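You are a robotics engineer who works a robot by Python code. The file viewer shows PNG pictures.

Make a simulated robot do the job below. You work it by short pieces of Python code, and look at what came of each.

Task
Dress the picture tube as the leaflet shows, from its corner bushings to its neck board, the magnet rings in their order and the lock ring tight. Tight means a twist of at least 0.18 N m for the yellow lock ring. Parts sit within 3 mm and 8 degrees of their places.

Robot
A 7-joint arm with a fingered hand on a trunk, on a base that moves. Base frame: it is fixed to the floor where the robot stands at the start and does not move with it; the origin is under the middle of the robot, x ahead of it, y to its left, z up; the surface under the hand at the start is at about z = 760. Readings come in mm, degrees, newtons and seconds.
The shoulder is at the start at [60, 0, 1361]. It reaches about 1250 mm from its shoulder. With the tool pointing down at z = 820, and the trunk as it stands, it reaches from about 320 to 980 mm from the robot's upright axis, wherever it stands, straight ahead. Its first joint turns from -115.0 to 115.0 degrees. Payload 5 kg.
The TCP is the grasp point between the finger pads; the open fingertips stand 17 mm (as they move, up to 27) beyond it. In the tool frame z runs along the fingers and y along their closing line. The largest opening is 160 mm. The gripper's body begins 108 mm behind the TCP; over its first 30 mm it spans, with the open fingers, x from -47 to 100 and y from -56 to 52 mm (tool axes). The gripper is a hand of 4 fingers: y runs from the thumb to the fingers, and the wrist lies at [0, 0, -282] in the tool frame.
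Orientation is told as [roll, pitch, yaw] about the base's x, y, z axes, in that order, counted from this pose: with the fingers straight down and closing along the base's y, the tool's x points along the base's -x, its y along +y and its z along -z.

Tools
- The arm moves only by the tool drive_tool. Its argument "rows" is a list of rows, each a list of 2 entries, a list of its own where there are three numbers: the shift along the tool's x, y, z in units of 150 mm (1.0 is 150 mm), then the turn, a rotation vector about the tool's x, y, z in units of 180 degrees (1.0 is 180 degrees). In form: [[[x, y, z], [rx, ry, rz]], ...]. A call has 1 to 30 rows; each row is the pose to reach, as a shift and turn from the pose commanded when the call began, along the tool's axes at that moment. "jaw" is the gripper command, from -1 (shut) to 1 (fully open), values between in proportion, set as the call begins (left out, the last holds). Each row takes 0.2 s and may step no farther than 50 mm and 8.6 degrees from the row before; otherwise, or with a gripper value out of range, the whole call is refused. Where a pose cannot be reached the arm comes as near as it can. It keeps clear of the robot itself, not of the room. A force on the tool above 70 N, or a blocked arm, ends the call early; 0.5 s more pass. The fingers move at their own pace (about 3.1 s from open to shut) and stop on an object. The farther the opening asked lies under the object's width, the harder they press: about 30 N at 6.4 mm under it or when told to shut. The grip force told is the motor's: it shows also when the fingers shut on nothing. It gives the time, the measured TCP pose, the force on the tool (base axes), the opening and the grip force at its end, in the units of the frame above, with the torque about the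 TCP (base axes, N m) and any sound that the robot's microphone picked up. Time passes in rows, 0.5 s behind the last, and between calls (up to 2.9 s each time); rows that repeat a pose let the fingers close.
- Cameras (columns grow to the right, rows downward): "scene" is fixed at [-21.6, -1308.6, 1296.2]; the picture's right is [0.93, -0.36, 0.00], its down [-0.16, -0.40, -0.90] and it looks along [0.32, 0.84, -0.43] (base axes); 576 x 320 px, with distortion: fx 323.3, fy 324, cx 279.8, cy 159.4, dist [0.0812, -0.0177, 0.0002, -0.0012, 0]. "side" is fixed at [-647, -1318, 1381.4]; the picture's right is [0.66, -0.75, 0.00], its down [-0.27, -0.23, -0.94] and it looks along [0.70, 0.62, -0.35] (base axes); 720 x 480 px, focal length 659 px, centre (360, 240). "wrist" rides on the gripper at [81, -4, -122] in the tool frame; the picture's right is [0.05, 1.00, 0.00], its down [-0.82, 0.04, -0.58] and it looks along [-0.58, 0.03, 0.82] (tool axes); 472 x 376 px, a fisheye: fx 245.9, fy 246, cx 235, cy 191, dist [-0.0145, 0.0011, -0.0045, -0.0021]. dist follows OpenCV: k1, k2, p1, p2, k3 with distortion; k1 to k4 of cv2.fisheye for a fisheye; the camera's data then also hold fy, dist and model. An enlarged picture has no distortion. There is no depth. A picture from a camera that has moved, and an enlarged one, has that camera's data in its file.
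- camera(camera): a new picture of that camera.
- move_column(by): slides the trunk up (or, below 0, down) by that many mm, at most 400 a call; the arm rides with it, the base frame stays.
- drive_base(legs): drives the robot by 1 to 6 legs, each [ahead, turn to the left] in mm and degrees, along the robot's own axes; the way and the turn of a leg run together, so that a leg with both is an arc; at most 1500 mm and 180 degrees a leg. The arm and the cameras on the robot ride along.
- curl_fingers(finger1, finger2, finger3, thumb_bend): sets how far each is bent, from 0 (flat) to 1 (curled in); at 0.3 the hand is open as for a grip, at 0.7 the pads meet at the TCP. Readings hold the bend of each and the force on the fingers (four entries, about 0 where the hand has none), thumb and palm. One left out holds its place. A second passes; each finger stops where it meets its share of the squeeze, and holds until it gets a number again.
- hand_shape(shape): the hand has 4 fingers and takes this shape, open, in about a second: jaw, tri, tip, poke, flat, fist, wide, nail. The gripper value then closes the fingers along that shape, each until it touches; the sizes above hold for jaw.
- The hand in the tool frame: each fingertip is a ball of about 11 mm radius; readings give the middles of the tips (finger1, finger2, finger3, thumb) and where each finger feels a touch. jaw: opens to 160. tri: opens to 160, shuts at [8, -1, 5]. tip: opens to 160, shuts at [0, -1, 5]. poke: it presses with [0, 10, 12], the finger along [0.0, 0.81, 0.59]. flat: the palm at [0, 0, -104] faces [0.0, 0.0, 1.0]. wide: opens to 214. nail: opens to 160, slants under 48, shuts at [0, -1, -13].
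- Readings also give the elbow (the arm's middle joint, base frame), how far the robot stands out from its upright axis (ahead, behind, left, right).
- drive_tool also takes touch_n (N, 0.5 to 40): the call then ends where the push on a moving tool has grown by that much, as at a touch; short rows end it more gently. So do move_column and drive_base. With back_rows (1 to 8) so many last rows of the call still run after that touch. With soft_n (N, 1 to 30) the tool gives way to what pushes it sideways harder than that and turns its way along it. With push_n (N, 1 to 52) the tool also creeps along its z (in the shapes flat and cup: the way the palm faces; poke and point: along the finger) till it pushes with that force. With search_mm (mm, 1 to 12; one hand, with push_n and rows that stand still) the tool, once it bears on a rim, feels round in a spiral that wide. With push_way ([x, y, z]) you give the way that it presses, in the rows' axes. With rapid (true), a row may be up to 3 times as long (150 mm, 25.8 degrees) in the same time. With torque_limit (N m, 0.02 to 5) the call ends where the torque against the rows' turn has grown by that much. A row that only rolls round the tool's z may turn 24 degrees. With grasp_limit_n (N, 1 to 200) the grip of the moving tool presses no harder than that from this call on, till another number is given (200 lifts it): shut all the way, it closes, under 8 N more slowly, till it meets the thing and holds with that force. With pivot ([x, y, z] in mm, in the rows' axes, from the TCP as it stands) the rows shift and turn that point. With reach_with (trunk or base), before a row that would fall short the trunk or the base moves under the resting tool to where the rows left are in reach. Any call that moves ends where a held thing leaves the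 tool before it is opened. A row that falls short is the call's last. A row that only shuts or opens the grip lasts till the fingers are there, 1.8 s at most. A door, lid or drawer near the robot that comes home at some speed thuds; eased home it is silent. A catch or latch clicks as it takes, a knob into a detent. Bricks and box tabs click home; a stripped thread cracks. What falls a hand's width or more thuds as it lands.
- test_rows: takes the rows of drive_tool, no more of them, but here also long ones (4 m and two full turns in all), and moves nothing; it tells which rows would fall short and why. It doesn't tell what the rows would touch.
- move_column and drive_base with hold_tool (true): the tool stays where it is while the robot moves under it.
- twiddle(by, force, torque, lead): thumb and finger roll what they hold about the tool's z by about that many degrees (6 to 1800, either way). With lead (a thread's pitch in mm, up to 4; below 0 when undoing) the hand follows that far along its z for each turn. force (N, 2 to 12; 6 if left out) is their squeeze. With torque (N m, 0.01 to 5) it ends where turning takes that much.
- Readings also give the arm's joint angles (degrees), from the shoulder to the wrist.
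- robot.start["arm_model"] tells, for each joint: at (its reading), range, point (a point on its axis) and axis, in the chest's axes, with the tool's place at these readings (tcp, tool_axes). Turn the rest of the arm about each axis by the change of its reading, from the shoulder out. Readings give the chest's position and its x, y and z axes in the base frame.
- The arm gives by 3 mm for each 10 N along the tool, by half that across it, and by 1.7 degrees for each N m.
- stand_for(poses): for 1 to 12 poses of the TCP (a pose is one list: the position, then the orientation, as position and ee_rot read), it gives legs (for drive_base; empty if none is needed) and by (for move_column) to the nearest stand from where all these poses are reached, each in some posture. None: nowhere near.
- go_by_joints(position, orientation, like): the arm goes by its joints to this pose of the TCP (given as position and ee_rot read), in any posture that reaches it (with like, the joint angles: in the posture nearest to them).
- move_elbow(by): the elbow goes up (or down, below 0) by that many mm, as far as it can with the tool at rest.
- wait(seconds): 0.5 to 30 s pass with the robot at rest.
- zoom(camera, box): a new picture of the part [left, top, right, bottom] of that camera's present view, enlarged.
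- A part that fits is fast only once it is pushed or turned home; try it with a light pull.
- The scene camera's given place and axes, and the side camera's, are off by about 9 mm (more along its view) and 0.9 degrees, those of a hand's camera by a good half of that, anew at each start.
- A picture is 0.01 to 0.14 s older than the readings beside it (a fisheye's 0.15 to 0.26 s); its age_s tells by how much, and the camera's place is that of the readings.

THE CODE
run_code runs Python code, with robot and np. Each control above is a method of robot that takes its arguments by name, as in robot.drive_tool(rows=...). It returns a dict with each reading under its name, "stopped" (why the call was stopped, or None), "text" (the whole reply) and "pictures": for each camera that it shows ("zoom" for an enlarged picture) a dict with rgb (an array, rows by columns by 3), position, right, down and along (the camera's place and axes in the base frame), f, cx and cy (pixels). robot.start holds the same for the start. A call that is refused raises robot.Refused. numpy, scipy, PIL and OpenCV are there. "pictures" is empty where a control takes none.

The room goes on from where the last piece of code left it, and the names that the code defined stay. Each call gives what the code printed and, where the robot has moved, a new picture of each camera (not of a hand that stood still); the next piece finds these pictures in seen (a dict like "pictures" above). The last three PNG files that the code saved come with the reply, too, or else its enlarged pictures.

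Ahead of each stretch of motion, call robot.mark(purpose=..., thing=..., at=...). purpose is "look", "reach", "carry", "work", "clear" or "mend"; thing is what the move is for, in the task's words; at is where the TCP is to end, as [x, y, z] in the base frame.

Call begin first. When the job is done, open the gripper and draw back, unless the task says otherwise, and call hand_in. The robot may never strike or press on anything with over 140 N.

Request:
begin()

```text
The code runs in /workdir/runs/start0.
time_s: 0.0
position: [597.7, 123.6, 1150.1]
ee_rot: [-0.1, -0.1, 0.0]
ft_force: [-0.2, -1.0, 0.1]
torque: [-0.01, -0.02, 0.01]
grip_width: 160.1
grip_force: 0.1
shape: jaw
bend: [0.3, 0.3, 0.3, 0.3]
finger forces: [0.1, 0.0, 0.0, 0.0, 0.1, 0.1]
fingertips: [[30.4, 90.2, 7.6], [-0.4, 90.3, 6.7], [-30.6, 89.8, 6.8], [0.3, -91.9, 4.3]]
joint angles: [-7.3, 26.4, 6.7, 119.9, -5.2, 34.1, -72.3]
elbow: [320.1, 36.5, 1790.9]
trunk travel left (down, up): [-716.0, 274.0]
robot x, y, heading: [0.6, 0.8, -0.1]
stands out: [663.0, 310.0, 350.0, 350.0]
chest position: [-0.8, -0.1, 1361.6]
chest axes: [[1.0, 0.0, -0.0001], [0.0, 1.0, -0.0001], [0.0001, 0.0001, 1.0]]
at 0 s; pictures: scene, wrist, side
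```

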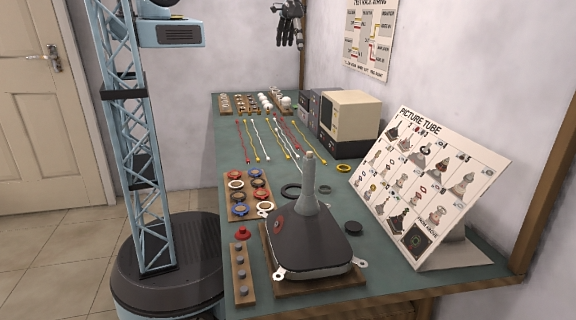

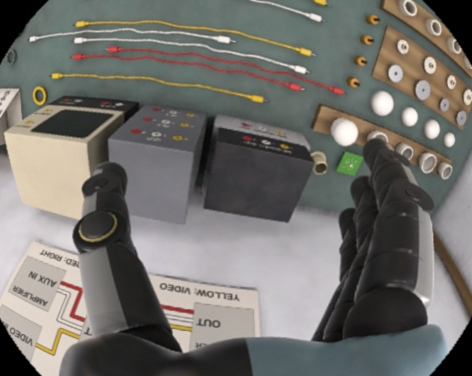

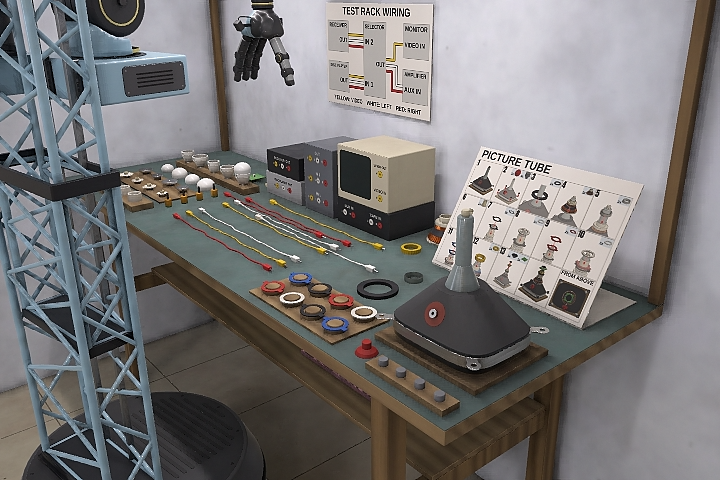

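```python
from PIL import Image
import os, json
print(robot.start.keys())
print(robot.start['arm_model'])
def save(p,name,scale=1):
    im=Image.fromarray(p['rgb'])
    if scale!=1: im=im.resize((int(im.width*scale),int(im.height*scale)),Image.LANCZOS)
    im.save(name)
def Z(cam,box,name=None):
    r=robot.zoom(camera=cam,box=box)
    p=r['pictures']['zoom']
    if name: save(p,name)
    return p
p=Z('side',[420,135,660,335],'a.png'); print(p['rgb'].shape,{k:v for k,v in p.items() if k!='rgb'})
p=Z('scene',[340,95,520,275],'b.png'); print(p['rgb'].shape)
p=Z('side',[240,190,560,430],'c.png')
```

```text
dict_keys(['stopped', 'text', 'time_s', 'position', 'ee_rot', 'ft_force', 'torque', 'grip_width', 'grip_force', 'shape', 'bend', 'finger forces', 'fingertips', 'joint angles', 'elbow', 'trunk travel left (down, up)', 'robot x, y, heading', 'stands out', 'chest position', 'chest axes', 'pictures', 'arm_model'])
{'at': [-7.34, 26.35, 6.7, 119.85, -5.24, 34.05, -72.31], 'range': [[-112.0, 112.0], [-18.0, 155.0], [-147.0, 147.0], [2.0, 147.0], [-164.0, 164.0], [-115.0, 115.0], [-172.0, 172.0]], 'point': [[59.9, -0.1, -99.9], [59.9, -0.2, 0.1], [125.8, 8.3, 134.3], [317.1, 38.0, 428.4], [431.0, 70.3, 330.3], [598.1, 123.8, 70.8], [598.1, 123.9, 0.8]], 'axis': [[0.0001, 0.0001, -1.0], [-0.1278, 0.9918, 0.0001], [0.4402, 0.0566, 0.8961], [-0.2306, 0.9717, 0.0519], [0.5335, 0.1708, -0.8284], [-0.304, 0.9527, 0.0007], [0.0, 0.0008, -1.0]], 'slides': [False, False, False, False, False, False, False], 'tcp': [598.1, 124.0, -211.0], 'tool_axes': [[-1.0, -0.0002, 0.0], [-0.0002, 1.0, 0.0008], [0.0, 0.0008, -1.0]]}
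(480, 720, 3) {'position': array([ -647. , -1318. ,  1381.4]), 'right': array([ 0.659 , -0.7522,  0.    ]), 'down': array([-0.265 , -0.2321, -0.9359]), 'along': array([ 0.7039,  0.6167, -0.3523]), 'f': 1582.5, 'cx': -72.0, 'cy': 252.0, 'age_s': 0.041}
(320, 576, 3)
at 0 s; pictures: a.png, b.png, c.png
```

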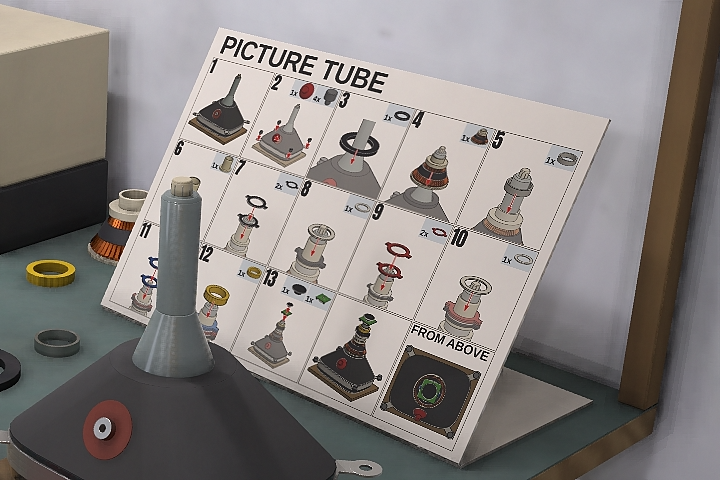

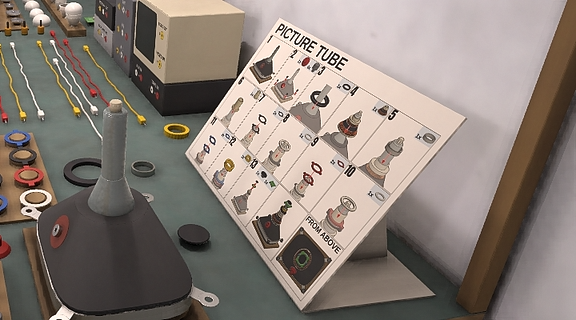

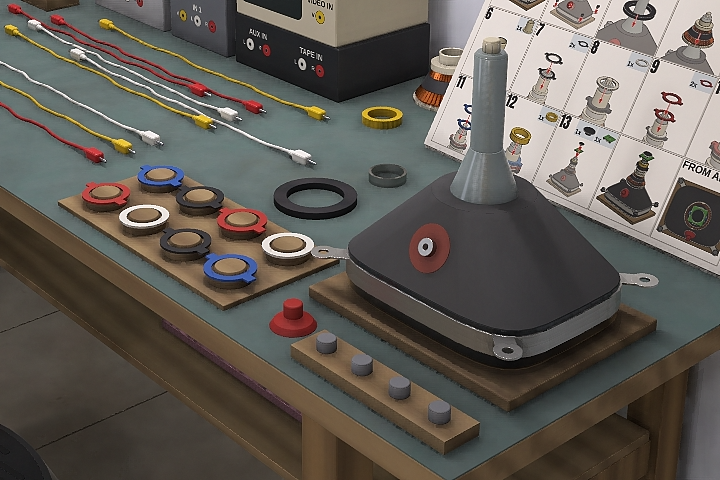

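```python
p=Z('side',[470,150,560,210],'a.png')
p=Z('side',[550,165,640,225],'b.png')
p=Z('side',[455,190,545,250],'c.png')
```

```text
at 0 s; pictures: a.png, b.png, c.png
```

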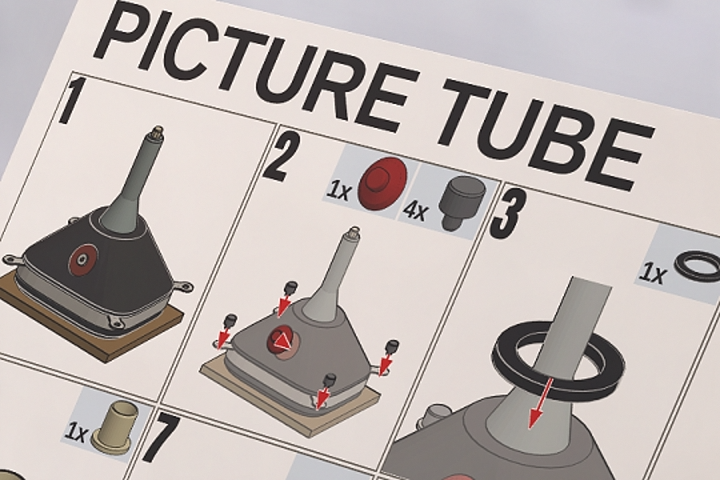

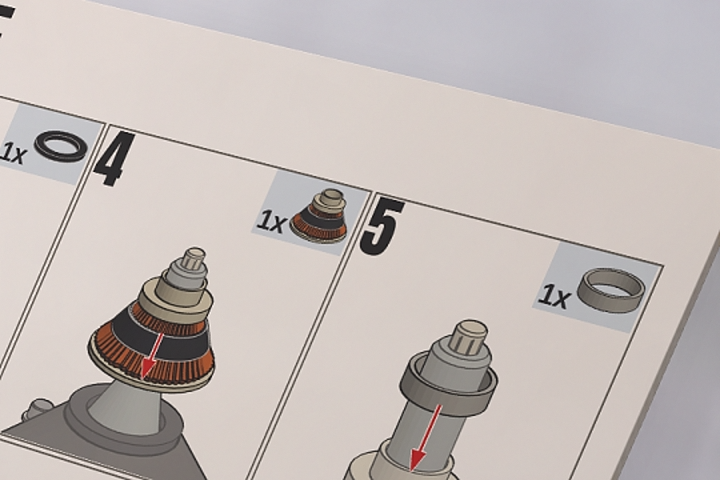

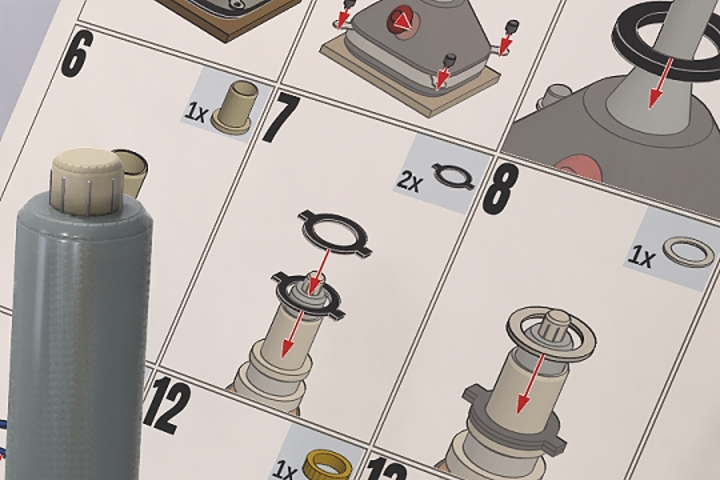

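```python
p=Z('side',[530,210,620,270],'a.png')
p=Z('side',[440,235,530,295],'b.png')
p=Z('side',[505,255,610,325],'c.png')
```

```text
at 0 s; pictures: a.png, b.png, c.png
```

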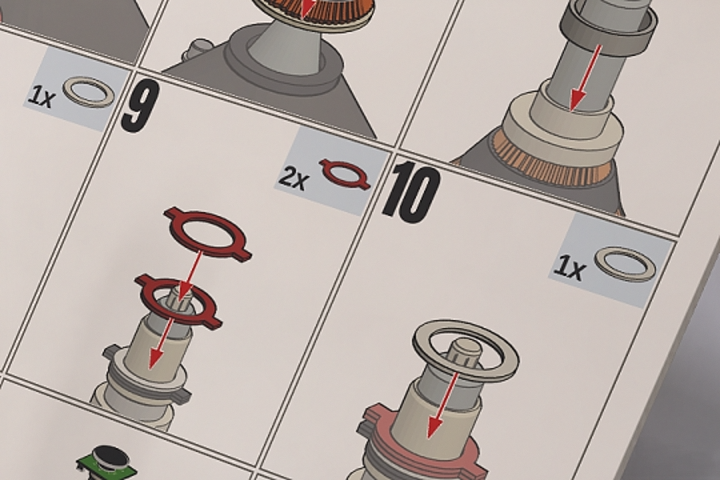

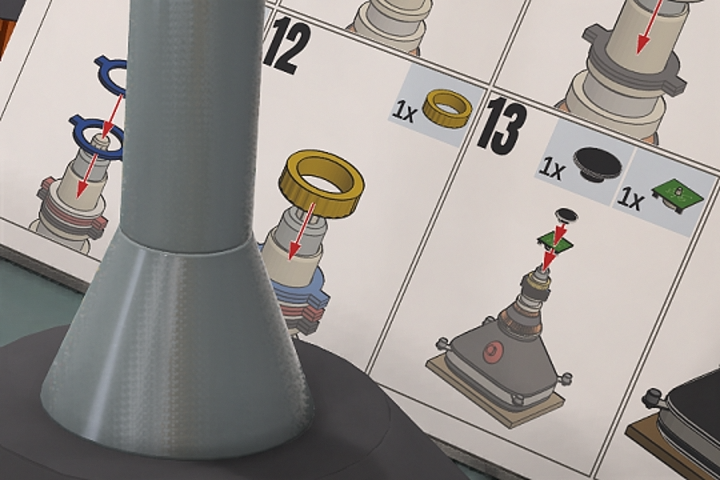

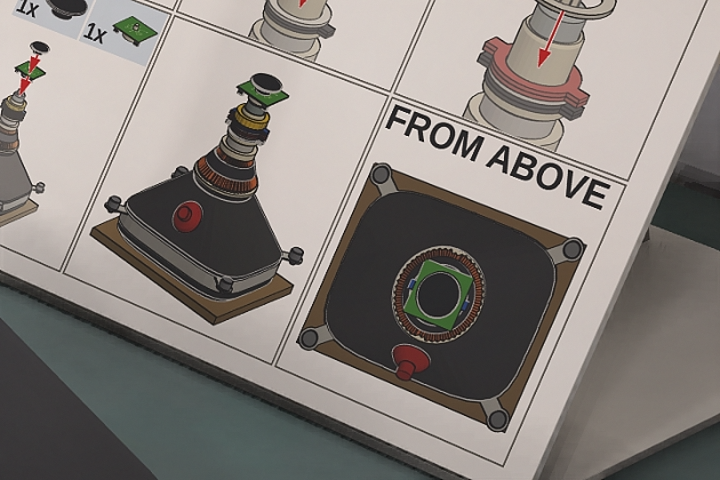

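```python
p=Z('wrist',[290,110,410,206],'a.png'); print({k:v for k,v in p.items() if k!='rgb'})
p=Z('side',[160,130,280,210],'b.png')
p=Z('side',[380,195,470,295],'c.png')
print({k:v for k,v in robot.start['pictures']['wrist'].items() if k!='rgb'})
print({k:v for k,v in robot.start['pictures']['scene'].items() if k!='rgb'})
print({k:v for k,v in robot.start['pictures']['side'].items() if k!='rgb'})
```

```text
{'position': array([ 517.5,  119.5, 1269. ]), 'right': array([-5.220e-02,  9.987e-01, -5.000e-04]), 'down': array([0.8151, 0.0429, 0.5777]), 'along': array([ 0.5769,  0.0298, -0.8162]), 'f': 681.9, 'cx': -155.6, 'cy': 355.3, 'age_s': 0.229}
{'position': array([ 517.5,  119.5, 1269. ]), 'right': array([-5.220e-02,  9.987e-01, -5.000e-04]), 'down': array([0.8151, 0.0429, 0.5777]), 'along': array([ 0.5769,  0.0298, -0.8162]), 'f': 245.9, 'cx': 235.0, 'cy': 191.0, 'fy': 246.0, 'dist': array([-0.0145,  0.0011, -0.0045, -0.0021]), 'model': 'fisheye', 'age_s': 0.229}
{'position': array([  -21.6, -1308.6,  1296.2]), 'right': array([ 0.9336, -0.3583,  0.    ]), 'down': array([-0.1552, -0.4044, -0.9013]), 'along': array([ 0.323 ,  0.8415, -0.4332]), 'f': 323.3, 'cx': 279.8, 'cy': 159.4, 'fy': 324.0, 'dist': array([ 0.0812, -0.0177,  0.0002, -0.0012,  0.    ]), 'model': 'radial', 'age_s': 0.031}
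{'position': array([ -647. , -1318. ,  1381.4]), 'right': array([ 0.659 , -0.7522,  0.    ]), 'down': array([-0.265 , -0.2321, -0.9359]), 'along': array([ 0.7039,  0.6167, -0.3523]), 'f': 659.4, 'cx': 360.0, 'cy': 240.0, 'age_s': 0.041}
at 0 s; pictures: a.png, b.png, c.png
```

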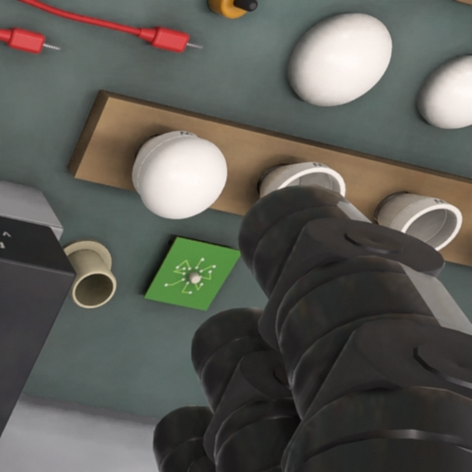

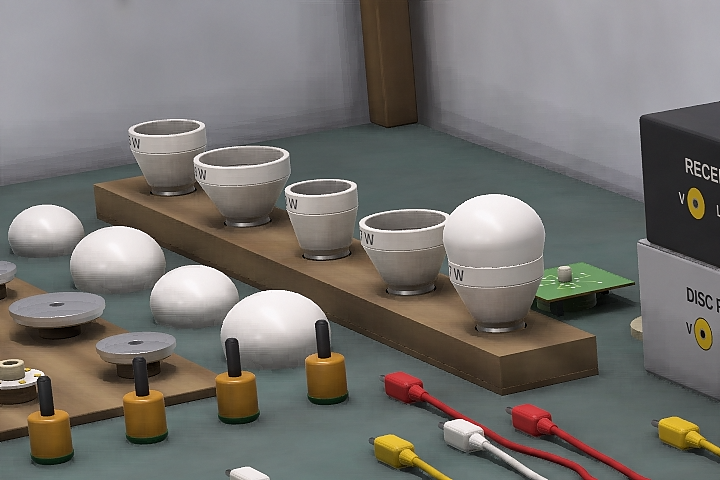

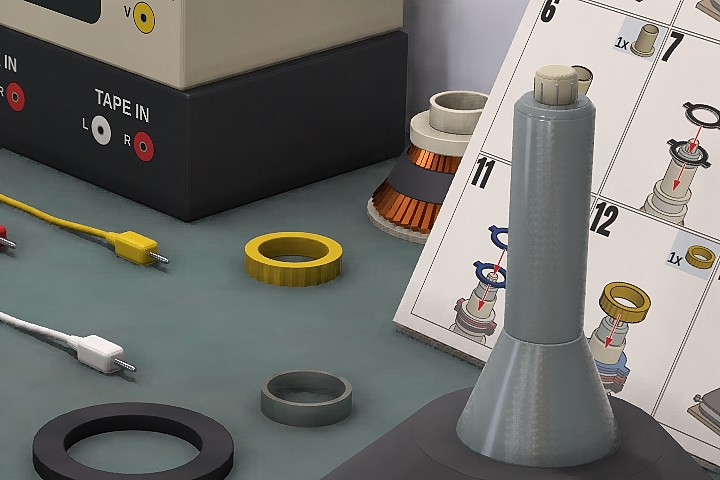

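```python
import cv2, pickle
from scipy.spatial.transform import Rotation as Rot
from scipy.optimize import least_squares
np.set_printoptions(precision=2,suppress=True,linewidth=160)
def camR(p): return np.array([p['right'],p['down'],p['along']],float)
def ray(p,u,v):
    fx=p['f']; fy=p.get('fy',fx); K=np.array([[fx,0,p['cx']],[0,fy,p['cy']],[0,0,1.]])
    pt=np.array([[[u,v]]],float); m=p.get('model')
    if m=='fisheye':
        xd=(u-p['cx'])/fx; yd=(v-p['cy'])/fy; td=np.hypot(xd,yd); k=p['dist']; t=td
        for _ in range(20): t=td/(1+k[0]*t**2+k[1]*t**4+k[2]*t**6+k[3]*t**8)
        d=np.array([xd/max(td,1e-9)*np.sin(t),yd/max(td,1e-9)*np.sin(t),np.cos(t)])
    elif m=='radial':
        q=cv2.undistortPoints(pt,K,np.array(p['dist'],float))[0,0]; d=np.array([q[0],q[1],1])
    else: d=np.array([(u-p['cx'])/fx,(v-p['cy'])/fy,1])
    d=camR(p).T@d
    return np.array(p['position'],float),d/np.linalg.norm(d)
def proj(p,P):
    P=np.atleast_2d(np.array(P,float)); c=(P-p['position'])@camR(p).T
    fx=p['f']; fy=p.get('fy',fx); m=p.get('model')
    if m=='fisheye':
        r=np.hypot(c[:,0],c[:,1]); t=np.arctan2(r,c[:,2]); k=p['dist']
        td=t*(1+k[0]*t**2+k[1]*t**4+k[2]*t**6+k[3]*t**8); x=c[:,0]/r*td; y=c[:,1]/r*td
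    else:
        x=c[:,0]/c[:,2]; y=c[:,1]/c[:,2]
        if m=='radial':
            k=p['dist']; r2=x*x+y*y; s=1+k[0]*r2+k[1]*r2*r2+k[4]*r2**3
            x,y=x*s+2*k[2]*x*y+k[3]*(r2+2*x*x), y*s+k[2]*(r2+2*y*y)+2*k[3]*x*y
    return np.stack([fx*x+p['cx'],fy*y+p['cy']],1)
def onz(p,u,v,z):
    o,d=ray(p,u,v); return o+d*(z-o[2])/d[2]
def tri(*obs):
    A=np.zeros((3,3)); b=np.zeros(3); rs=[ray(*o) for o in obs]
    for o,d in rs:
        M=np.eye(3)-np.outer(d,d); A+=M; b+=M@o
    P=np.linalg.solve(A,b)
    return P,[round(float(np.linalg.norm(np.cross(P-o,d))),1) for o,d in rs]
S0=robot.start['pictures']
sd1=Z('side',[350,270,470,420],'a.png')
sc1=Z('scene',[200,160,380,320],'b.png')
sd2=Z('side',[240,260,400,350],'c.png')
for p in (sd1,sc1,sd2): print(p['f'],p['cx'],p['cy'])
```

```text
2110.1 200.0 -96.0
659.9 267.3 -1.2
2967.3 540.0 -52.5
at 0 s; pictures: a.png, b.png, c.png
```

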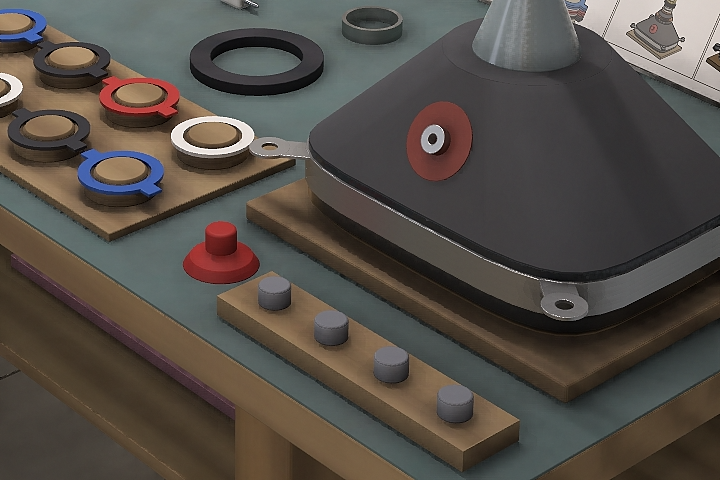

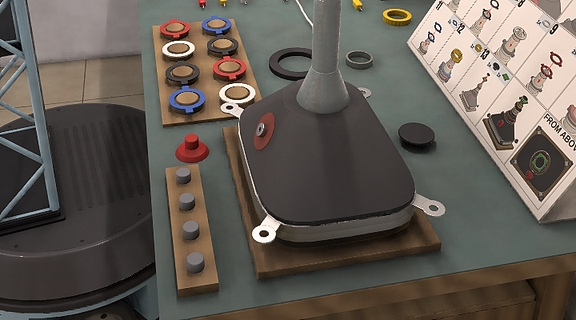

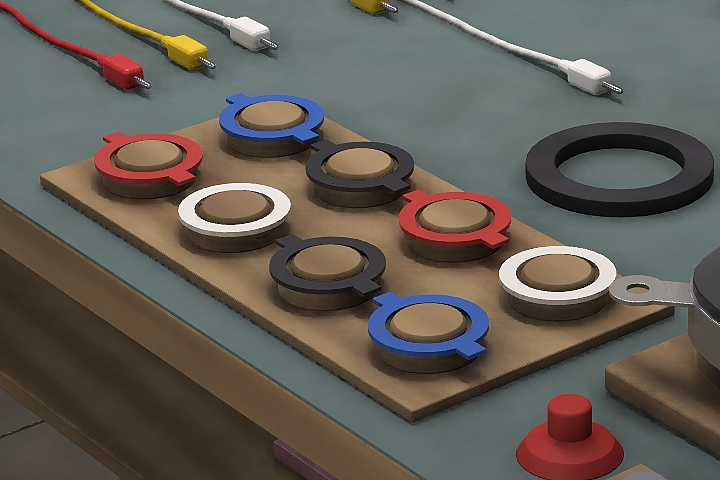

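```python
L={'b0':((sd1,274,285),(sc1,183,172)),'b1':((sd1,331,319),(sc1,186,198)),'b2':((sd1,391,356),(sc1,190,227)),'b3':((sd1,455,394),(sc1,195,259)),
'anodecap':((sd1,221,228),(sc1,192,138)),'lug--':((sd1,564,304),(sc1,264,233)),'lug-+':((sd1,269,146),(sc1,231,107)),'button':((sd1,432,139),(sc1,260,130)),
'redA':((sd2,149,154),(sc1,175,27)),'blueA':((sd2,272,115),(sc1,216,24)),'whiteA':((sd2,235,206),(sc1,178,47)),'blackA':((sd2,360,162),(sc1,222,44)),
'blackB':((sd2,328,261),(sc1,182,71)),'redB':((sd2,455,214),(sc1,229,66)),'blueB':((sd2,428,320),(sc1,187,97)),'whiteB':((sd2,557,271),(sc1,237,92)),
'rubber':((sd2,620,161),(sc1,294,60)),'clamp':((sd1,372,18),(sc1,359,56)),
'plate--':((sd1,568,378),(sc1,257,272)),'plate-+':((sd1,247,200),(sc1,223,128)),
'board--':((sd2,414,413),(sc1,163,124)),
}
for k,o in L.items(): print(k,*tri(*o))
sd3=Z('side',[405,200,525,300],'a.png')
sc3=Z('scene',[260,140,380,240],'b.png')
sc4=Z('scene',[210,80,330,140],'c.png')
```

```text
b0 [ 100.99 -718.65  800.79] [7.9, 7.9]
b1 [  93.05 -762.56  802.29] [7.7, 7.7]
b2 [  86.01 -805.41  802.53] [7.3, 7.3]
b3 [  79.54 -848.01  803.07] [7.0, 7.0]
anodecap [ 127.32 -659.82  800.31] [9.1, 9.1]
lug-- [ 143.2  -866.64  830.8 ] [7.0, 7.0]
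lug-+ [ 181.89 -648.43  825.21] [9.3, 9.3]
button [ 178.7  -761.14  869.29] [8.8, 8.8]
redA [ 180.96 -354.32  793.76] [11.0, 11.0]
blueA [ 246.78 -368.94  795.08] [11.8, 11.8]
whiteA [ 168.29 -425.86  795.46] [9.7, 9.7]
blackA [ 234.87 -439.81  796.54] [11.4, 11.4]
blackB [ 156.32 -497.14  796.16] [9.8, 9.8]
redB [ 223.71 -509.62  797.54] [10.3, 10.3]
blueB [ 145.57 -566.39  796.76] [9.1, 9.1]
whiteB [ 212.5  -579.38  797.61] [9.7, 9.7]
rubber [ 321.27 -523.64  794.2 ] [9.9, 9.9]
clamp [ 419.21 -544.71  793.56] [11.3, 11.3]
plate-- [ 130.7  -879.85  799.77] [7.9, 7.9]
plate-+ [ 172.52 -641.05  791.32] [10.0, 10.0]
board-- [ 104.7  -596.72  782.78] [8.3, 8.3]
at 0 s; pictures: a.png, b.png, c.png
```

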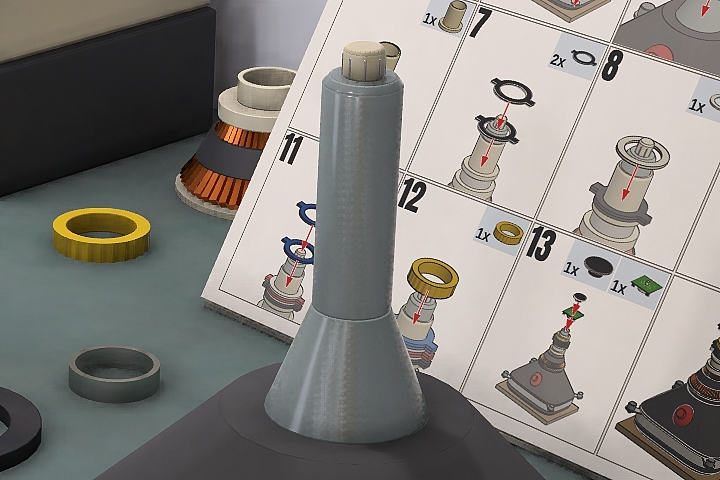

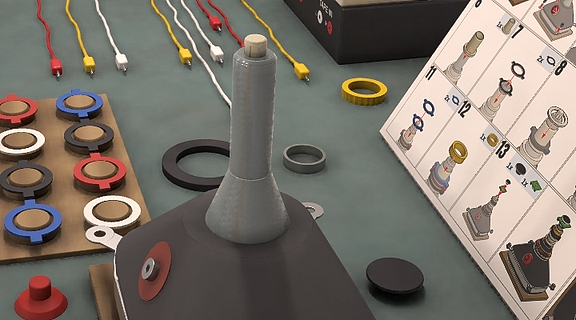

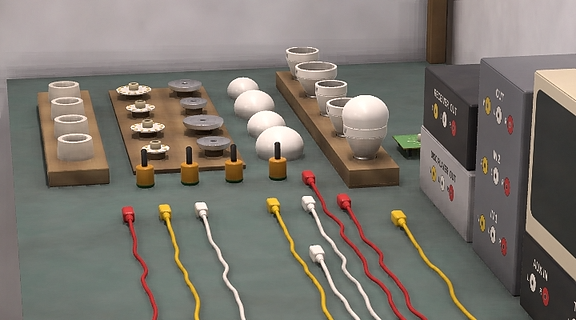

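```python
L2={'necktop':((sd3,365,46),(sc3,255,38)),'yellow':((sd3,101,222),(sc3,364,86)),'clamp':((sd3,114,362),(sc3,304,152)),
'leafBL':((sd3,202,297),(sc3,380,132)),
'leafTL':((S0['side'],481,147),(S0['scene'],402,105)),'leafTR':((S0['side'],644,184),(S0['scene'],511,160)),'leafBR':((S0['side'],582,327),(S0['scene'],416,268)),
'lug+-':((S0['side'],541,330),(S0['scene'],362,264)),
}
for k,o in L2.items(): print(k,*tri(*o))
print('blackcap',onz(sc3,394,274,795))
print('yoke top',onz(sd3,268,76,850), onz(sd3,268,76,835))
print('yoke wrist',onz(S0['wrist'],40,96,772))
print('sleeve',onz(S0['wrist'],319,160,762),'board',onz(S0['wrist'],351,164,775))
hd1=Z('side',[210,10,330,90],'a.png')
hd2=Z('scene',[240,0,336,54],'b.png')
wz=Z('wrist',[0,0,200,160],'c.png')
```

```text
necktop [ 248.99 -769.53 1035.39] [9.7, 9.7]
yellow [ 548.29 -440.18  795.07] [13.8, 13.8]
clamp [ 419.18 -544.68  794.12] [11.2, 11.2]
leafBL [ 515.42 -526.06  788.97] [13.1, 13.1]
leafTL [ 664.98 -543.26 1031.69] [14.8, 14.8]
leafTR [ 554.1  -951.72 1047.61] [10.7, 10.7]
leafBR [ 427.   -921.57  803.43] [6.5, 6.5]
lug+- [ 308.63 -898.07  834.57] [8.9, 8.9]
blackcap [ 386.45 -756.86  795.  ]
yoke top [ 688.84 -436.86  850.  ] [ 726.55 -411.98  835.  ]
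yoke wrist [ 601.27 -369.51  772.  ]
sleeve [773.32 336.42 762.  ] board [769.89 419.89 775.  ]
at 0 s; pictures: a.png, b.png, c.png
```

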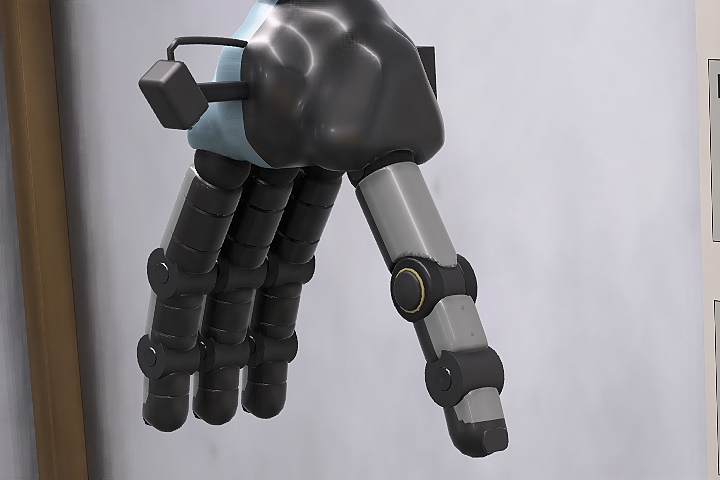

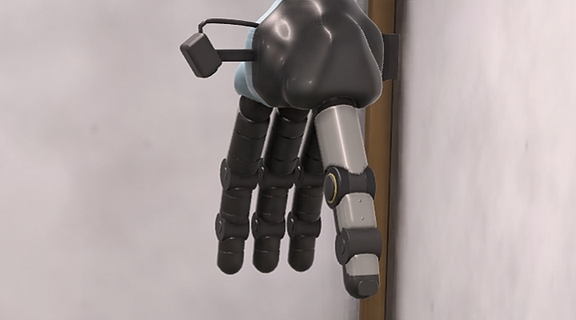

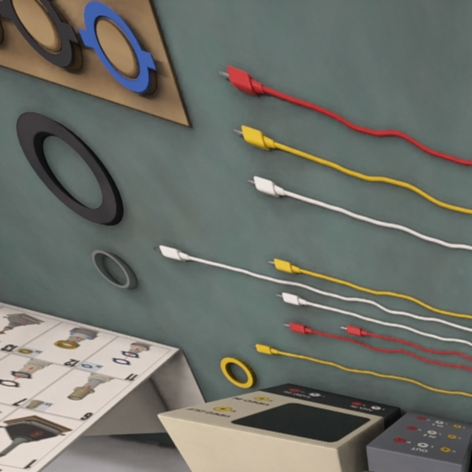

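```python
R0=np.diag([-1.,1,-1])
def Rof(rpy): return Rot.from_euler('xyz',rpy,degrees=True).as_matrix()@R0
def rpy_of(R): return Rot.from_matrix(R@R0.T).as_euler('xyz',degrees=True)
COR={'scene':np.zeros(6),'side':np.zeros(6),'wrist':np.zeros(6)}
def camname(p):
    if np.linalg.norm(p['position']-S0['scene']['position'])<1: return 'scene'
    if np.linalg.norm(p['position']-S0['side']['position'])<1: return 'side'
    return 'wrist'
def C(p,cor=None):
    if p.get('corrected'): return p
    c=(cor or COR)[camname(p)]
    R=camR(p); U,_,Vt=np.linalg.svd(R); R=U@Vt
    q=dict(p); q['position']=p['position']+R.T@c[3:]
    R2=Rot.from_rotvec(np.radians(c[:3])).as_matrix()@R
    q['right'],q['down'],q['along']=R2; q['corrected']=True
    return q
OBS={k:list(v) for k,v in L.items()}
OBS['clamp']=[]
for k,v in L2.items(): OBS[k]=list(v)
OBS['blueA'].append((wz,116,46)); OBS['rubber'].append((wz,70,166)); OBS['clamp'].append((wz,113,268)); OBS['yellow'].append((wz,237,373)); OBS['leafBL'].append((wz,180,349))
P0=np.array(robot.start['position']); Rs=Rof(robot.start['ee_rot']); ft=np.array(robot.start['fingertips'])
KNOWN=[]
for i,(a,b) in enumerate([((165,410),(230,261)),((215,404),(266,260)),((264,398),(301,259)),((473,433),(361,282))]):
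    P=P0+Rs@ft[i]; KNOWN+= [(P,hd1,*a),(P,hd2,*b)]
    print(P,proj(hd1,P),a,proj(hd2,P),b)
SAMEZ=[['b0','b1','b2','b3'],['redA','blueA','whiteA','blackA','blackB','redB','blueB','whiteB'],['lug--','lug-+','lug+-'],['leafTL','leafTR'],['leafBL','leafBR']]
def BA(sig=1.2,verbose=True):
    names=list(OBS); X0=np.array([tri(*[(C(p),u,v) for p,u,v in OBS[k]])[0] for k in names])
    x0=np.concatenate([COR['scene'],COR['side'],COR['wrist'],X0.ravel()])
    def f(x):
        cor={'scene':x[:6],'side':x[6:12],'wrist':x[12:18]}; X=x[18:].reshape(-1,3); r=[]; cache={}
        def cc(p):
            if id(p) not in cache: cache[id(p)]=C(p,cor)
            return cache[id(p)]
        for k,P in zip(names,X):
            for p,u,v in OBS[k]: r+=list((proj(cc(p),P)[0]-[u,v])/sig)
        for P,p,u,v in KNOWN: r+=list((proj(cc(p),P)[0]-[u,v])/(2*sig))
        for g in SAMEZ:
            z=np.array([X[names.index(k),2] for k in g]); r+=list((z-z.mean())/0.3)
        r+=list(x[0:3]/0.6)+list(x[3:6]/7)+list(x[6:9]/0.6)+list(x[9:12]/7)+list(x[12:15]/0.35)+list(x[15:18]/3.5)
        return np.array(r)
    s=least_squares(f,x0,loss='soft_l1')
    x=s.x; COR['scene'],COR['side'],COR['wrist']=x[:6].copy(),x[6:12].copy(),x[12:18].copy()
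    X=dict(zip(names,x[18:].reshape(-1,3)))
    if verbose:
        print(COR,s.cost)
        for k in names: print(k,X[k],[round(float(np.linalg.norm(proj(C(p),X[k])[0]-[u,v])),1) for p,u,v in OBS[k]])
    return X
X=BA()
```

```text
[ 567.31  213.79 1142.29] [[160.71 427.39]] (165, 410) [[243.93 225.08]] (230, 261)
[ 598.11  213.89 1143.24] [[211.01 419.24]] (215, 404) [[280.25 222.39]] (266, 260)
[ 628.31  213.39 1143.2 ] [[260.16 413.59]] (264, 398) [[315.7  221.16]] (301, 259)
[ 597.41   31.69 1145.96] [[468.91 446.4 ]] (473, 433) [[375.8  242.01]] (361, 282)
{'scene': array([-0.87, -0.37,  0.43,  5.42, -2.46, -0.01]), 'side': array([ 0.11,  0.05, -0.34, -3.26,  4.93,  0.65]), 'wrist': array([-0.27,  0.78,  0.48, -1.22,  0.65, -4.3 ])} 17.426662124169056
b0 [ 120.36 -691.51  781.44] [0.2, 0.3]
b1 [ 112.98 -735.95  781.47] [0.2, 0.3]
b2 [ 105.3  -780.52  781.46] [0.1, 0.2]
b3 [  98.51 -824.57  781.46] [0.2, 0.5]
anodecap [ 148.49 -629.74  781.29] [0.2, 0.5]
lug-- [ 166.56 -842.63  808.13] [0.3, 0.7]
lug-+ [ 204.23 -619.04  808.07] [0.3, 0.6]
button [ 201.81 -734.83  851.76] [0.2, 0.5]
redA [ 203.24 -316.1   778.9 ] [0.2, 0.4]
blueA [ 273.67 -328.32  778.94] [0.4, 0.3, 0.9]
whiteA [ 190.49 -389.56  778.91] [0.3, 0.9]
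blackA [ 262.21 -400.21  778.93] [0.3, 0.6]
blackB [ 178.46 -462.34  778.91] [0.1, 0.3]
redB [ 250.16 -473.05  778.93] [0.1, 0.4]
blueB [ 166.85 -534.25  778.9 ] [0.2, 0.6]
whiteB [ 237.37 -546.18  778.9 ] [0.2, 0.5]
rubber [ 360.   -479.86  768.99] [1.1, 3.0, 2.8]
clamp [ 458.36 -504.57  771.88] [0.4, 1.4, 0.5]
plate-- [ 153.53 -855.51  776.24] [0.6, 2.2]
plate-+ [ 196.54 -608.77  771.61] [0.4, 1.2]
board-- [ 124.75 -565.35  763.43] [0.2, 0.9]
necktop [ 271.11 -748.2  1026.65] [0.1, 0.2]
yellow [ 596.81 -392.61  773.29] [0.1, 0.3, 0.3]
leafBL [ 562.34 -482.11  765.86] [0.3, 0.3, 0.9]
leafTL [ 702.94 -514.71 1027.06] [0.5, 0.4]
leafTR [ 621.84 -922.07 1027.08] [0.5, 0.6]
leafBR [ 482.1  -889.9   765.88] [1.0, 1.3]
lug+- [ 345.13 -871.53  808.1 ] [0.5, 0.6]
at 0 s; pictures: none, as the robot has not moved
```

```python
zb=Z('side',[345,335,435,395],'a.png')
zl=Z('side',[410,295,500,385],'b.png')
zc=Z('scene',[200,220,308,310],'c.png')
for p in (zb,zl,zc): print(p['f'],p['cx'],p['cy'],p['rgb'].shape)
print(np.linalg.norm(X['b1']-C(zb)['position'])/zb['f'])
```

```text
5275.2 120.0 -760.0 (480, 720, 3)
3516.8 -146.7 -293.3 (480, 720, 3)
1177.9 380.9 -218.7 (320, 576, 3)
0.21388731807535272
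at 0 s; pictures: a.png, b.png, c.png
```

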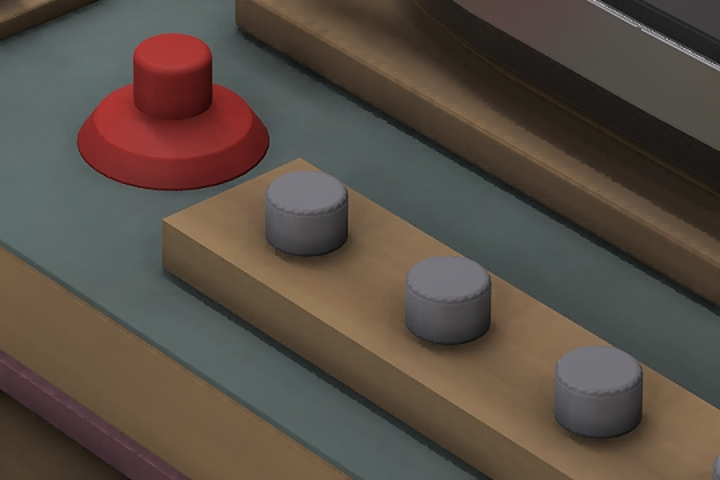

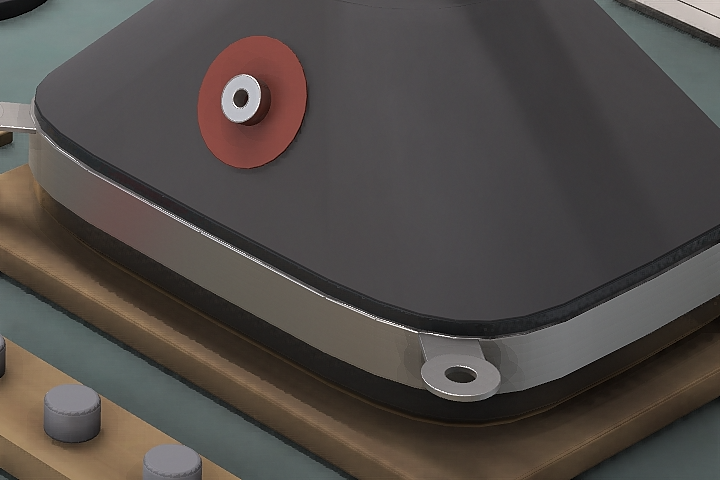

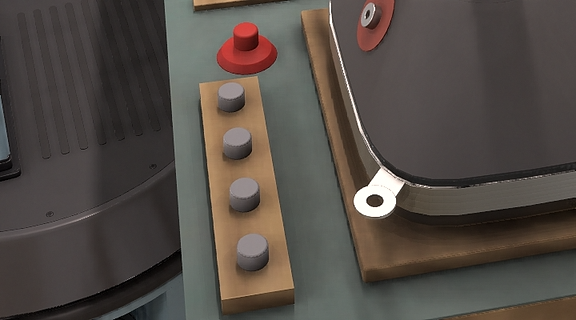

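```python
from scipy.spatial.transform import Slerp
ST={'P':np.array([598.,124.,1150.]),'R':Rof([0,0,0]),'last':robot.start}
def Ry(yaw): return Rof([0,0,yaw])
def jawv(w): return float(np.clip(w/80-1,-1,1))
def torows(poses,P=None,R=None):
    P=ST['P'] if P is None else P; R=ST['R'] if R is None else R
    return [[(R.T@(p-P)/150).tolist(),(Rot.from_matrix(R.T@r).as_rotvec()/np.pi).tolist()] for p,r in poses]
def path(wps,v=45.,w=8.0,acc=14.,vend=6.,rnd=40.):
    """wps: list of (P,R) after the present pose; corners rounded; eased ends"""
    pts=[(ST['P'],ST['R'])]+[(np.array(p,float),r) for p,r in wps]
    PP=[];QQ=[]
    for (p0,r0),(p1,r1) in zip(pts[:-1],pts[1:]):
        rv=Rot.from_matrix(r0.T@r1).as_rotvec()
        n=max(2,int(max(np.linalg.norm(p1-p0),np.degrees(np.linalg.norm(rv))*v/w)/0.5))
        t=np.arange(n)/n
        PP.append(p0+np.outer(t,p1-p0)); QQ.append((Rot.from_matrix(r0)*Rot.from_rotvec(np.outer(t,rv))).as_quat())
    PP=np.vstack(PP+[pts[-1][0][None]]); QQ=np.vstack(QQ+[Rot.from_matrix(pts[-1][1]).as_quat()[None]])
    for i in range(1,len(QQ)):
        if QQ[i]@QQ[i-1]<0: QQ[i]*=-1
    if len(pts)>2 and rnd>0:
        A=np.hstack([PP,QQ]); cs=np.vstack([np.zeros(7),np.cumsum(A,0)]); N=len(A); i=np.arange(N)
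        h=np.minimum(np.minimum(int(rnd/0.5),i//2),(N-1-i)//2)
        A=(cs[i+h+1]-cs[i-h])/(2*h+1)[:,None]; PP=A[:,:3]; QQ=A[:,3:]
    RR=Rot.from_quat(QQ)
    ds=np.maximum(np.linalg.norm(np.diff(PP,axis=0),axis=1),np.degrees((RR[:-1].inv()*RR[1:]).magnitude())*v/w)+1e-9
    s=np.concatenate([[0],np.cumsum(ds)]); S=s[-1]
    n=1
    while True:
        k=np.arange(n); st=np.minimum(np.minimum(acc*(k+1),vend+acc*(n-1-k)),v)
        if st.sum()>=S: break
        n+=1
    sk=np.cumsum(st)/st.sum()*S; sk[-1]=S
    sl=Slerp(s,RR); sk=np.clip(sk,0,S)
    return [(np.array([np.interp(x,s,PP[:,j]) for j in range(3)]),sl(x).as_matrix()) for x in sk]
def meas(r=None):
    r=r or ST['last']; return np.array(r['position'],float),Rof(r['ee_rot'])
def show(r):
    print('t',r['time_s'],'pos',r['position'],'rot',r['ee_rot'],'F',r['ft_force'],'T',r['torque'],'w',r['grip_width'],'g',r['grip_force'],'| stopped:',r['stopped'])
def drive(poses,full=False,**kw):
    assert len(poses)<=30,len(poses)
    r=robot.drive_tool(rows=torows(poses),**kw); ST['last']=r
    if r['stopped'] or any(k in kw for k in('push_n','soft_n')): ST['P'],ST['R']=meas(r)
    else: ST['P'],ST['R']=poses[-1][0].copy(),poses[-1][1].copy()
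    if full or r['stopped']: print(r['text'])
    else: show(r)
    return r
def go(wps,pk={},**kw):
    ps=path(wps,**pk)
    while len(ps)>30:
        r=drive(ps[:30],**kw); ps=ps[30:]
        if r['stopped']: return r
    return drive(ps,**kw)
def test(wps):
    return robot.test_rows(rows=torows([(np.array(p,float),r) for p,r in wps]))['text']
print(test([([340,-365,1100],Ry(-60)),([180,-670,1050],Ry(-120)),([98,-825,790],Ry(-144.5)),([166,-843,820],Ry(-144.5)),([345,-871,820],Ry(-170))]))
print(robot.stand_for(poses=[[[345,-871,820],[0,0,125.5]],[[98,-825,785],[0,0,-144.5]],[[773,336,790],[0,0,0]],[[770,420,780],[0,0,0]],[[271,-748,1090],[0,0,-99]]])['text'])
```

```text
every row is in reach
fingertips at the last pose, as now bent (base frame): [[391.0, -954.0, 812.0], [361.0, -959.0, 812.0], [331.0, -964.0, 812.0], [329.0, -780.0, 815.0]]
Traceback (most recent call last):
  File "code10", line 57, in <module>
    print(robot.stand_for(poses=[[[345,-871,820],[0,0,125.5]],[[98,-825,785],[0,0,-144.5]],[[773,336,790],[0,0,0]],[[770,420,780],[0,0,0]],[[271,-748,1090],[0,0,-99]]])['text'])
          ~~~~~~~~~~~~~~~^^^^^^^^^^^^^^^^^^^^^^^^^^^^^^^^^^^^^^^^^^^^^^^^^^^^^^^^^^^^^^^^^^^^^^^^^^^^^^^^^^^^^^^^^^^^^^^^^^^^^^^^^^^^^^^^^^^^^^^^^^^^^^^^^^^^^^^^^^^^^^^
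Refused: a pose must be a list of 6 entries
at 0 s; pictures: scene, wrist, side
```

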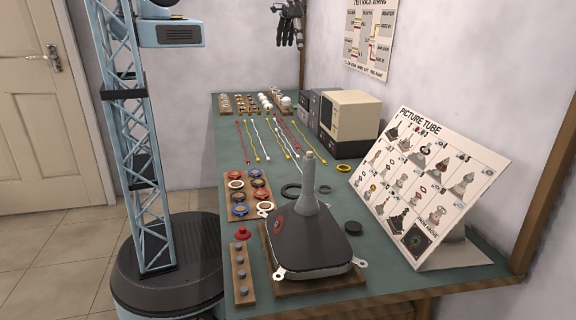

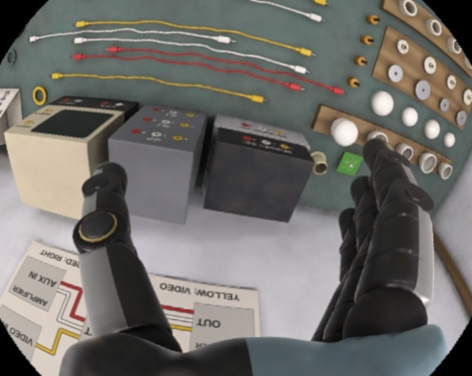

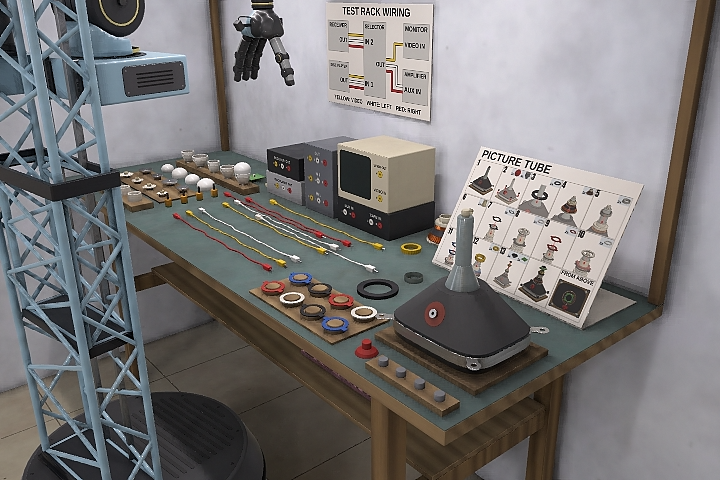

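```python
print(robot.stand_for(poses=[[345,-871,820,0,0,125.5],[98,-825,785,0,0,-144.5],[773,336,790,0,0,0],[770,420,780,0,0,0],[271,-748,1090,0,0,-99]])['text'])
w_sl=Z('wrist',[298,132,378,196],'a.png')
w_box=Z('wrist',[195,100,345,235],'b.png')
s_brd=Z('side',[225,155,285,195],'c.png')
c_brd=Z('scene',[270,85,330,119])
w_full0=seen['wrist']
```

```text
legs: [[0.0, -26.6], [167.7, 0.0], [0.0, 26.6]]
by: -200.0
at 0 s; pictures: scene, wrist, side, a.png, b.png, c.png
```

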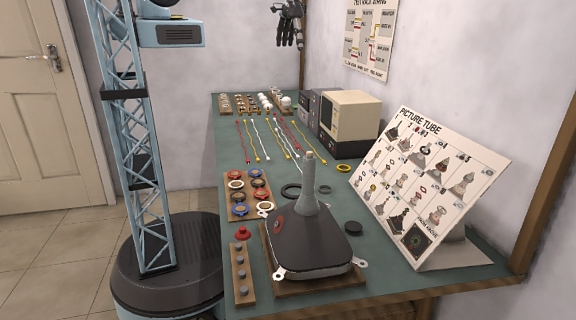

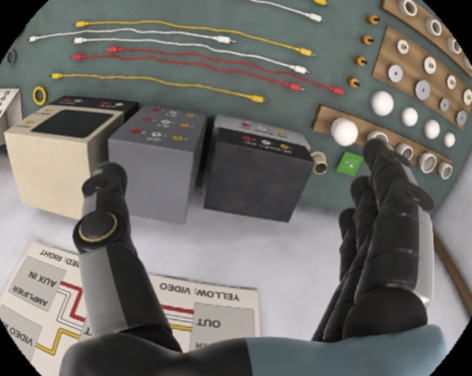

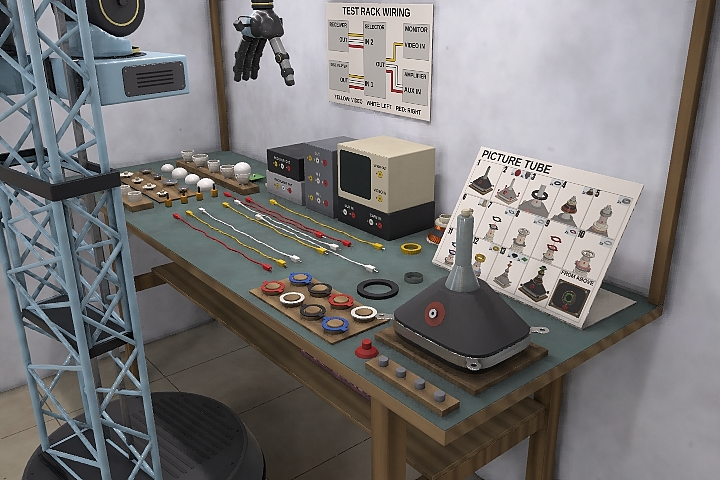

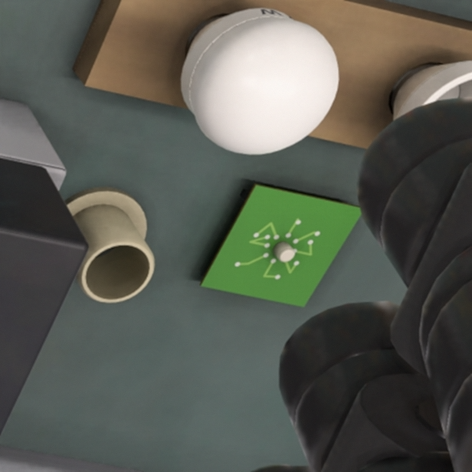

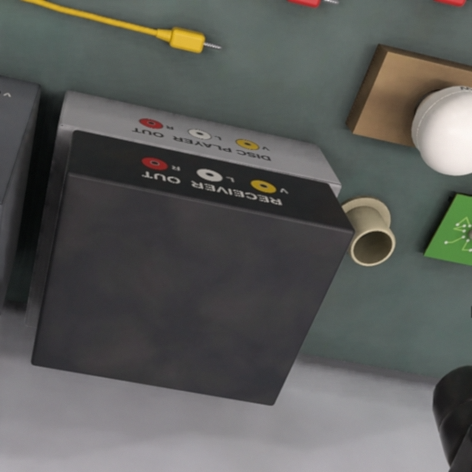

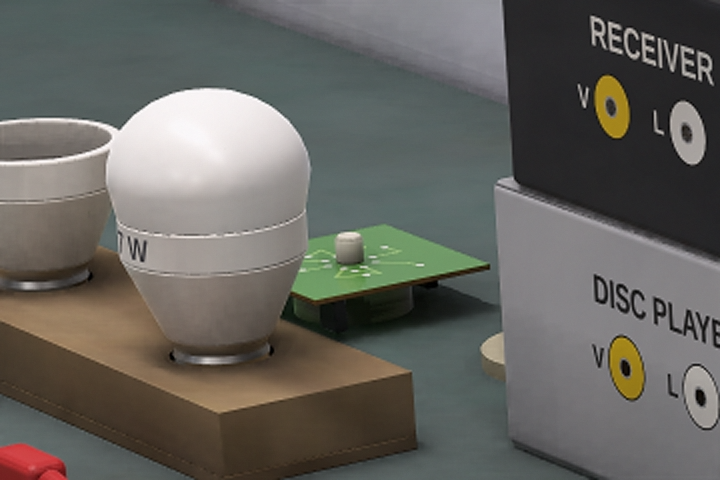

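```python
robot.mark(purpose='reach',thing='corner bushing',at=[98,-825,789])
r=robot.hand_shape(shape='tip'); print(r['text'])
r=go([([335,-375,1085],Ry(-58))],jaw=jawv(40),full=True)
```

```text
time_s: 0.9
position: [597.7, 123.6, 1150.1]
ee_rot: [-0.1, -0.1, 0.0]
ft_force: [0.2, 0.5, 0.4]
torque: [-0.02, -0.01, 0.02]
grip_width: 160.1
grip_force: 0.1
shape: tip
bend: [0.03, 0.3, 0.03, 0.25]
finger forces: [0.1, 0.1, 0.1, 0.1, 0.0, 0.0]
fingertips: [[29.7, 121.5, -11.5], [-0.4, 90.3, 6.7], [-30.1, 122.0, -12.1], [0.6, -93.2, 4.4]]
joint angles: [-7.3, 26.4, 6.7, 119.9, -5.2, 34.0, -72.3]
elbow: [320.1, 36.5, 1790.9]
trunk travel left (down, up): [-716.0, 274.0]
robot x, y, heading: [0.6, 0.8, -0.1]
stands out: [663.0, 310.0, 350.0, 350.0]
chest position: [-0.8, -0.1, 1361.6]
chest axes: [[1.0, 0.0, -0.0001], [0.0, 1.0, -0.0001], [0.0001, 0.0001, 1.0]]
time_s: 4.6
position: [337.3, -375.6, 1085.9]
ee_rot: [0.2, 0.2, -58.1]
ft_force: [-0.5, 0.2, 0.2]
torque: [0.02, -0.01, 0.0]
grip_width: 41.1
grip_force: 0.1
shape: tip
bend: [0.01, 0.6, 0.01, 0.6]
finger forces: [0.0, 0.0, 0.1, 0.0, 0.1, 0.0]
fingertips: [[30.7, 125.2, -14.8], [0.1, 31.3, 6.5], [-30.5, 124.9, -14.8], [0.3, -33.5, 3.5]]
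joint angles: [49.1, 27.2, -5.4, 132.6, 7.7, 20.7, -93.1]
elbow: [230.8, -203.7, 1784.3]
joints allow a turn about the tool's z of: [320.0, -150.0]
trunk travel left (down, up): [-716.0, 274.0]
robot x, y, heading: [0.6, 0.8, -0.1]
stands out: [476.0, 310.0, 350.0, 443.0]
chest position: [0.7, -0.8, 1360.2]
chest axes: [[1.0, 0.0, -0.0002], [0.0, 1.0, 0.0002], [0.0002, -0.0002, 1.0]]
at 5 s; pictures: scene, wrist, side
```

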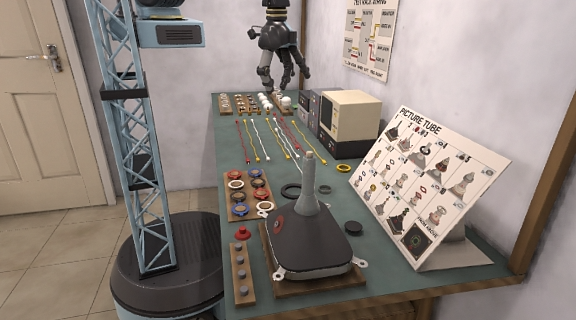

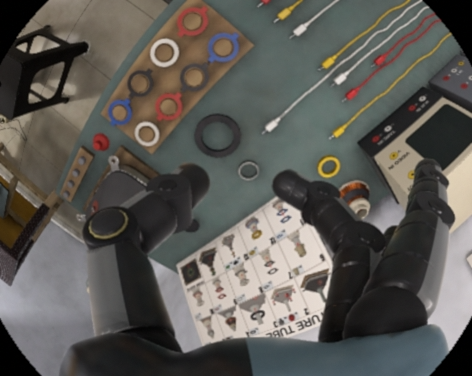

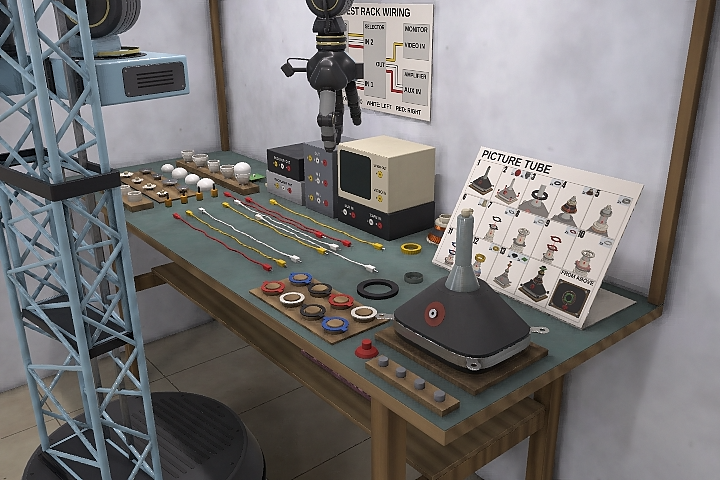

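```python
r1=ST['last']; W1=seen['wrist']
w1a=Z('wrist',[95,0,255,160],'a.png')
w1b=Z('wrist',[300,135,400,235],'b.png')
w1c=Z('wrist',[180,195,340,355],'c.png')
w1d=Z('wrist',[185,100,275,190])
w1e=Z('wrist',[55,120,165,230])
s1h=Z('side',[275,70,395,160]); c1h=Z('scene',[240,40,336,100])
```

```text
at 5 s; pictures: a.png, b.png, c.png
```

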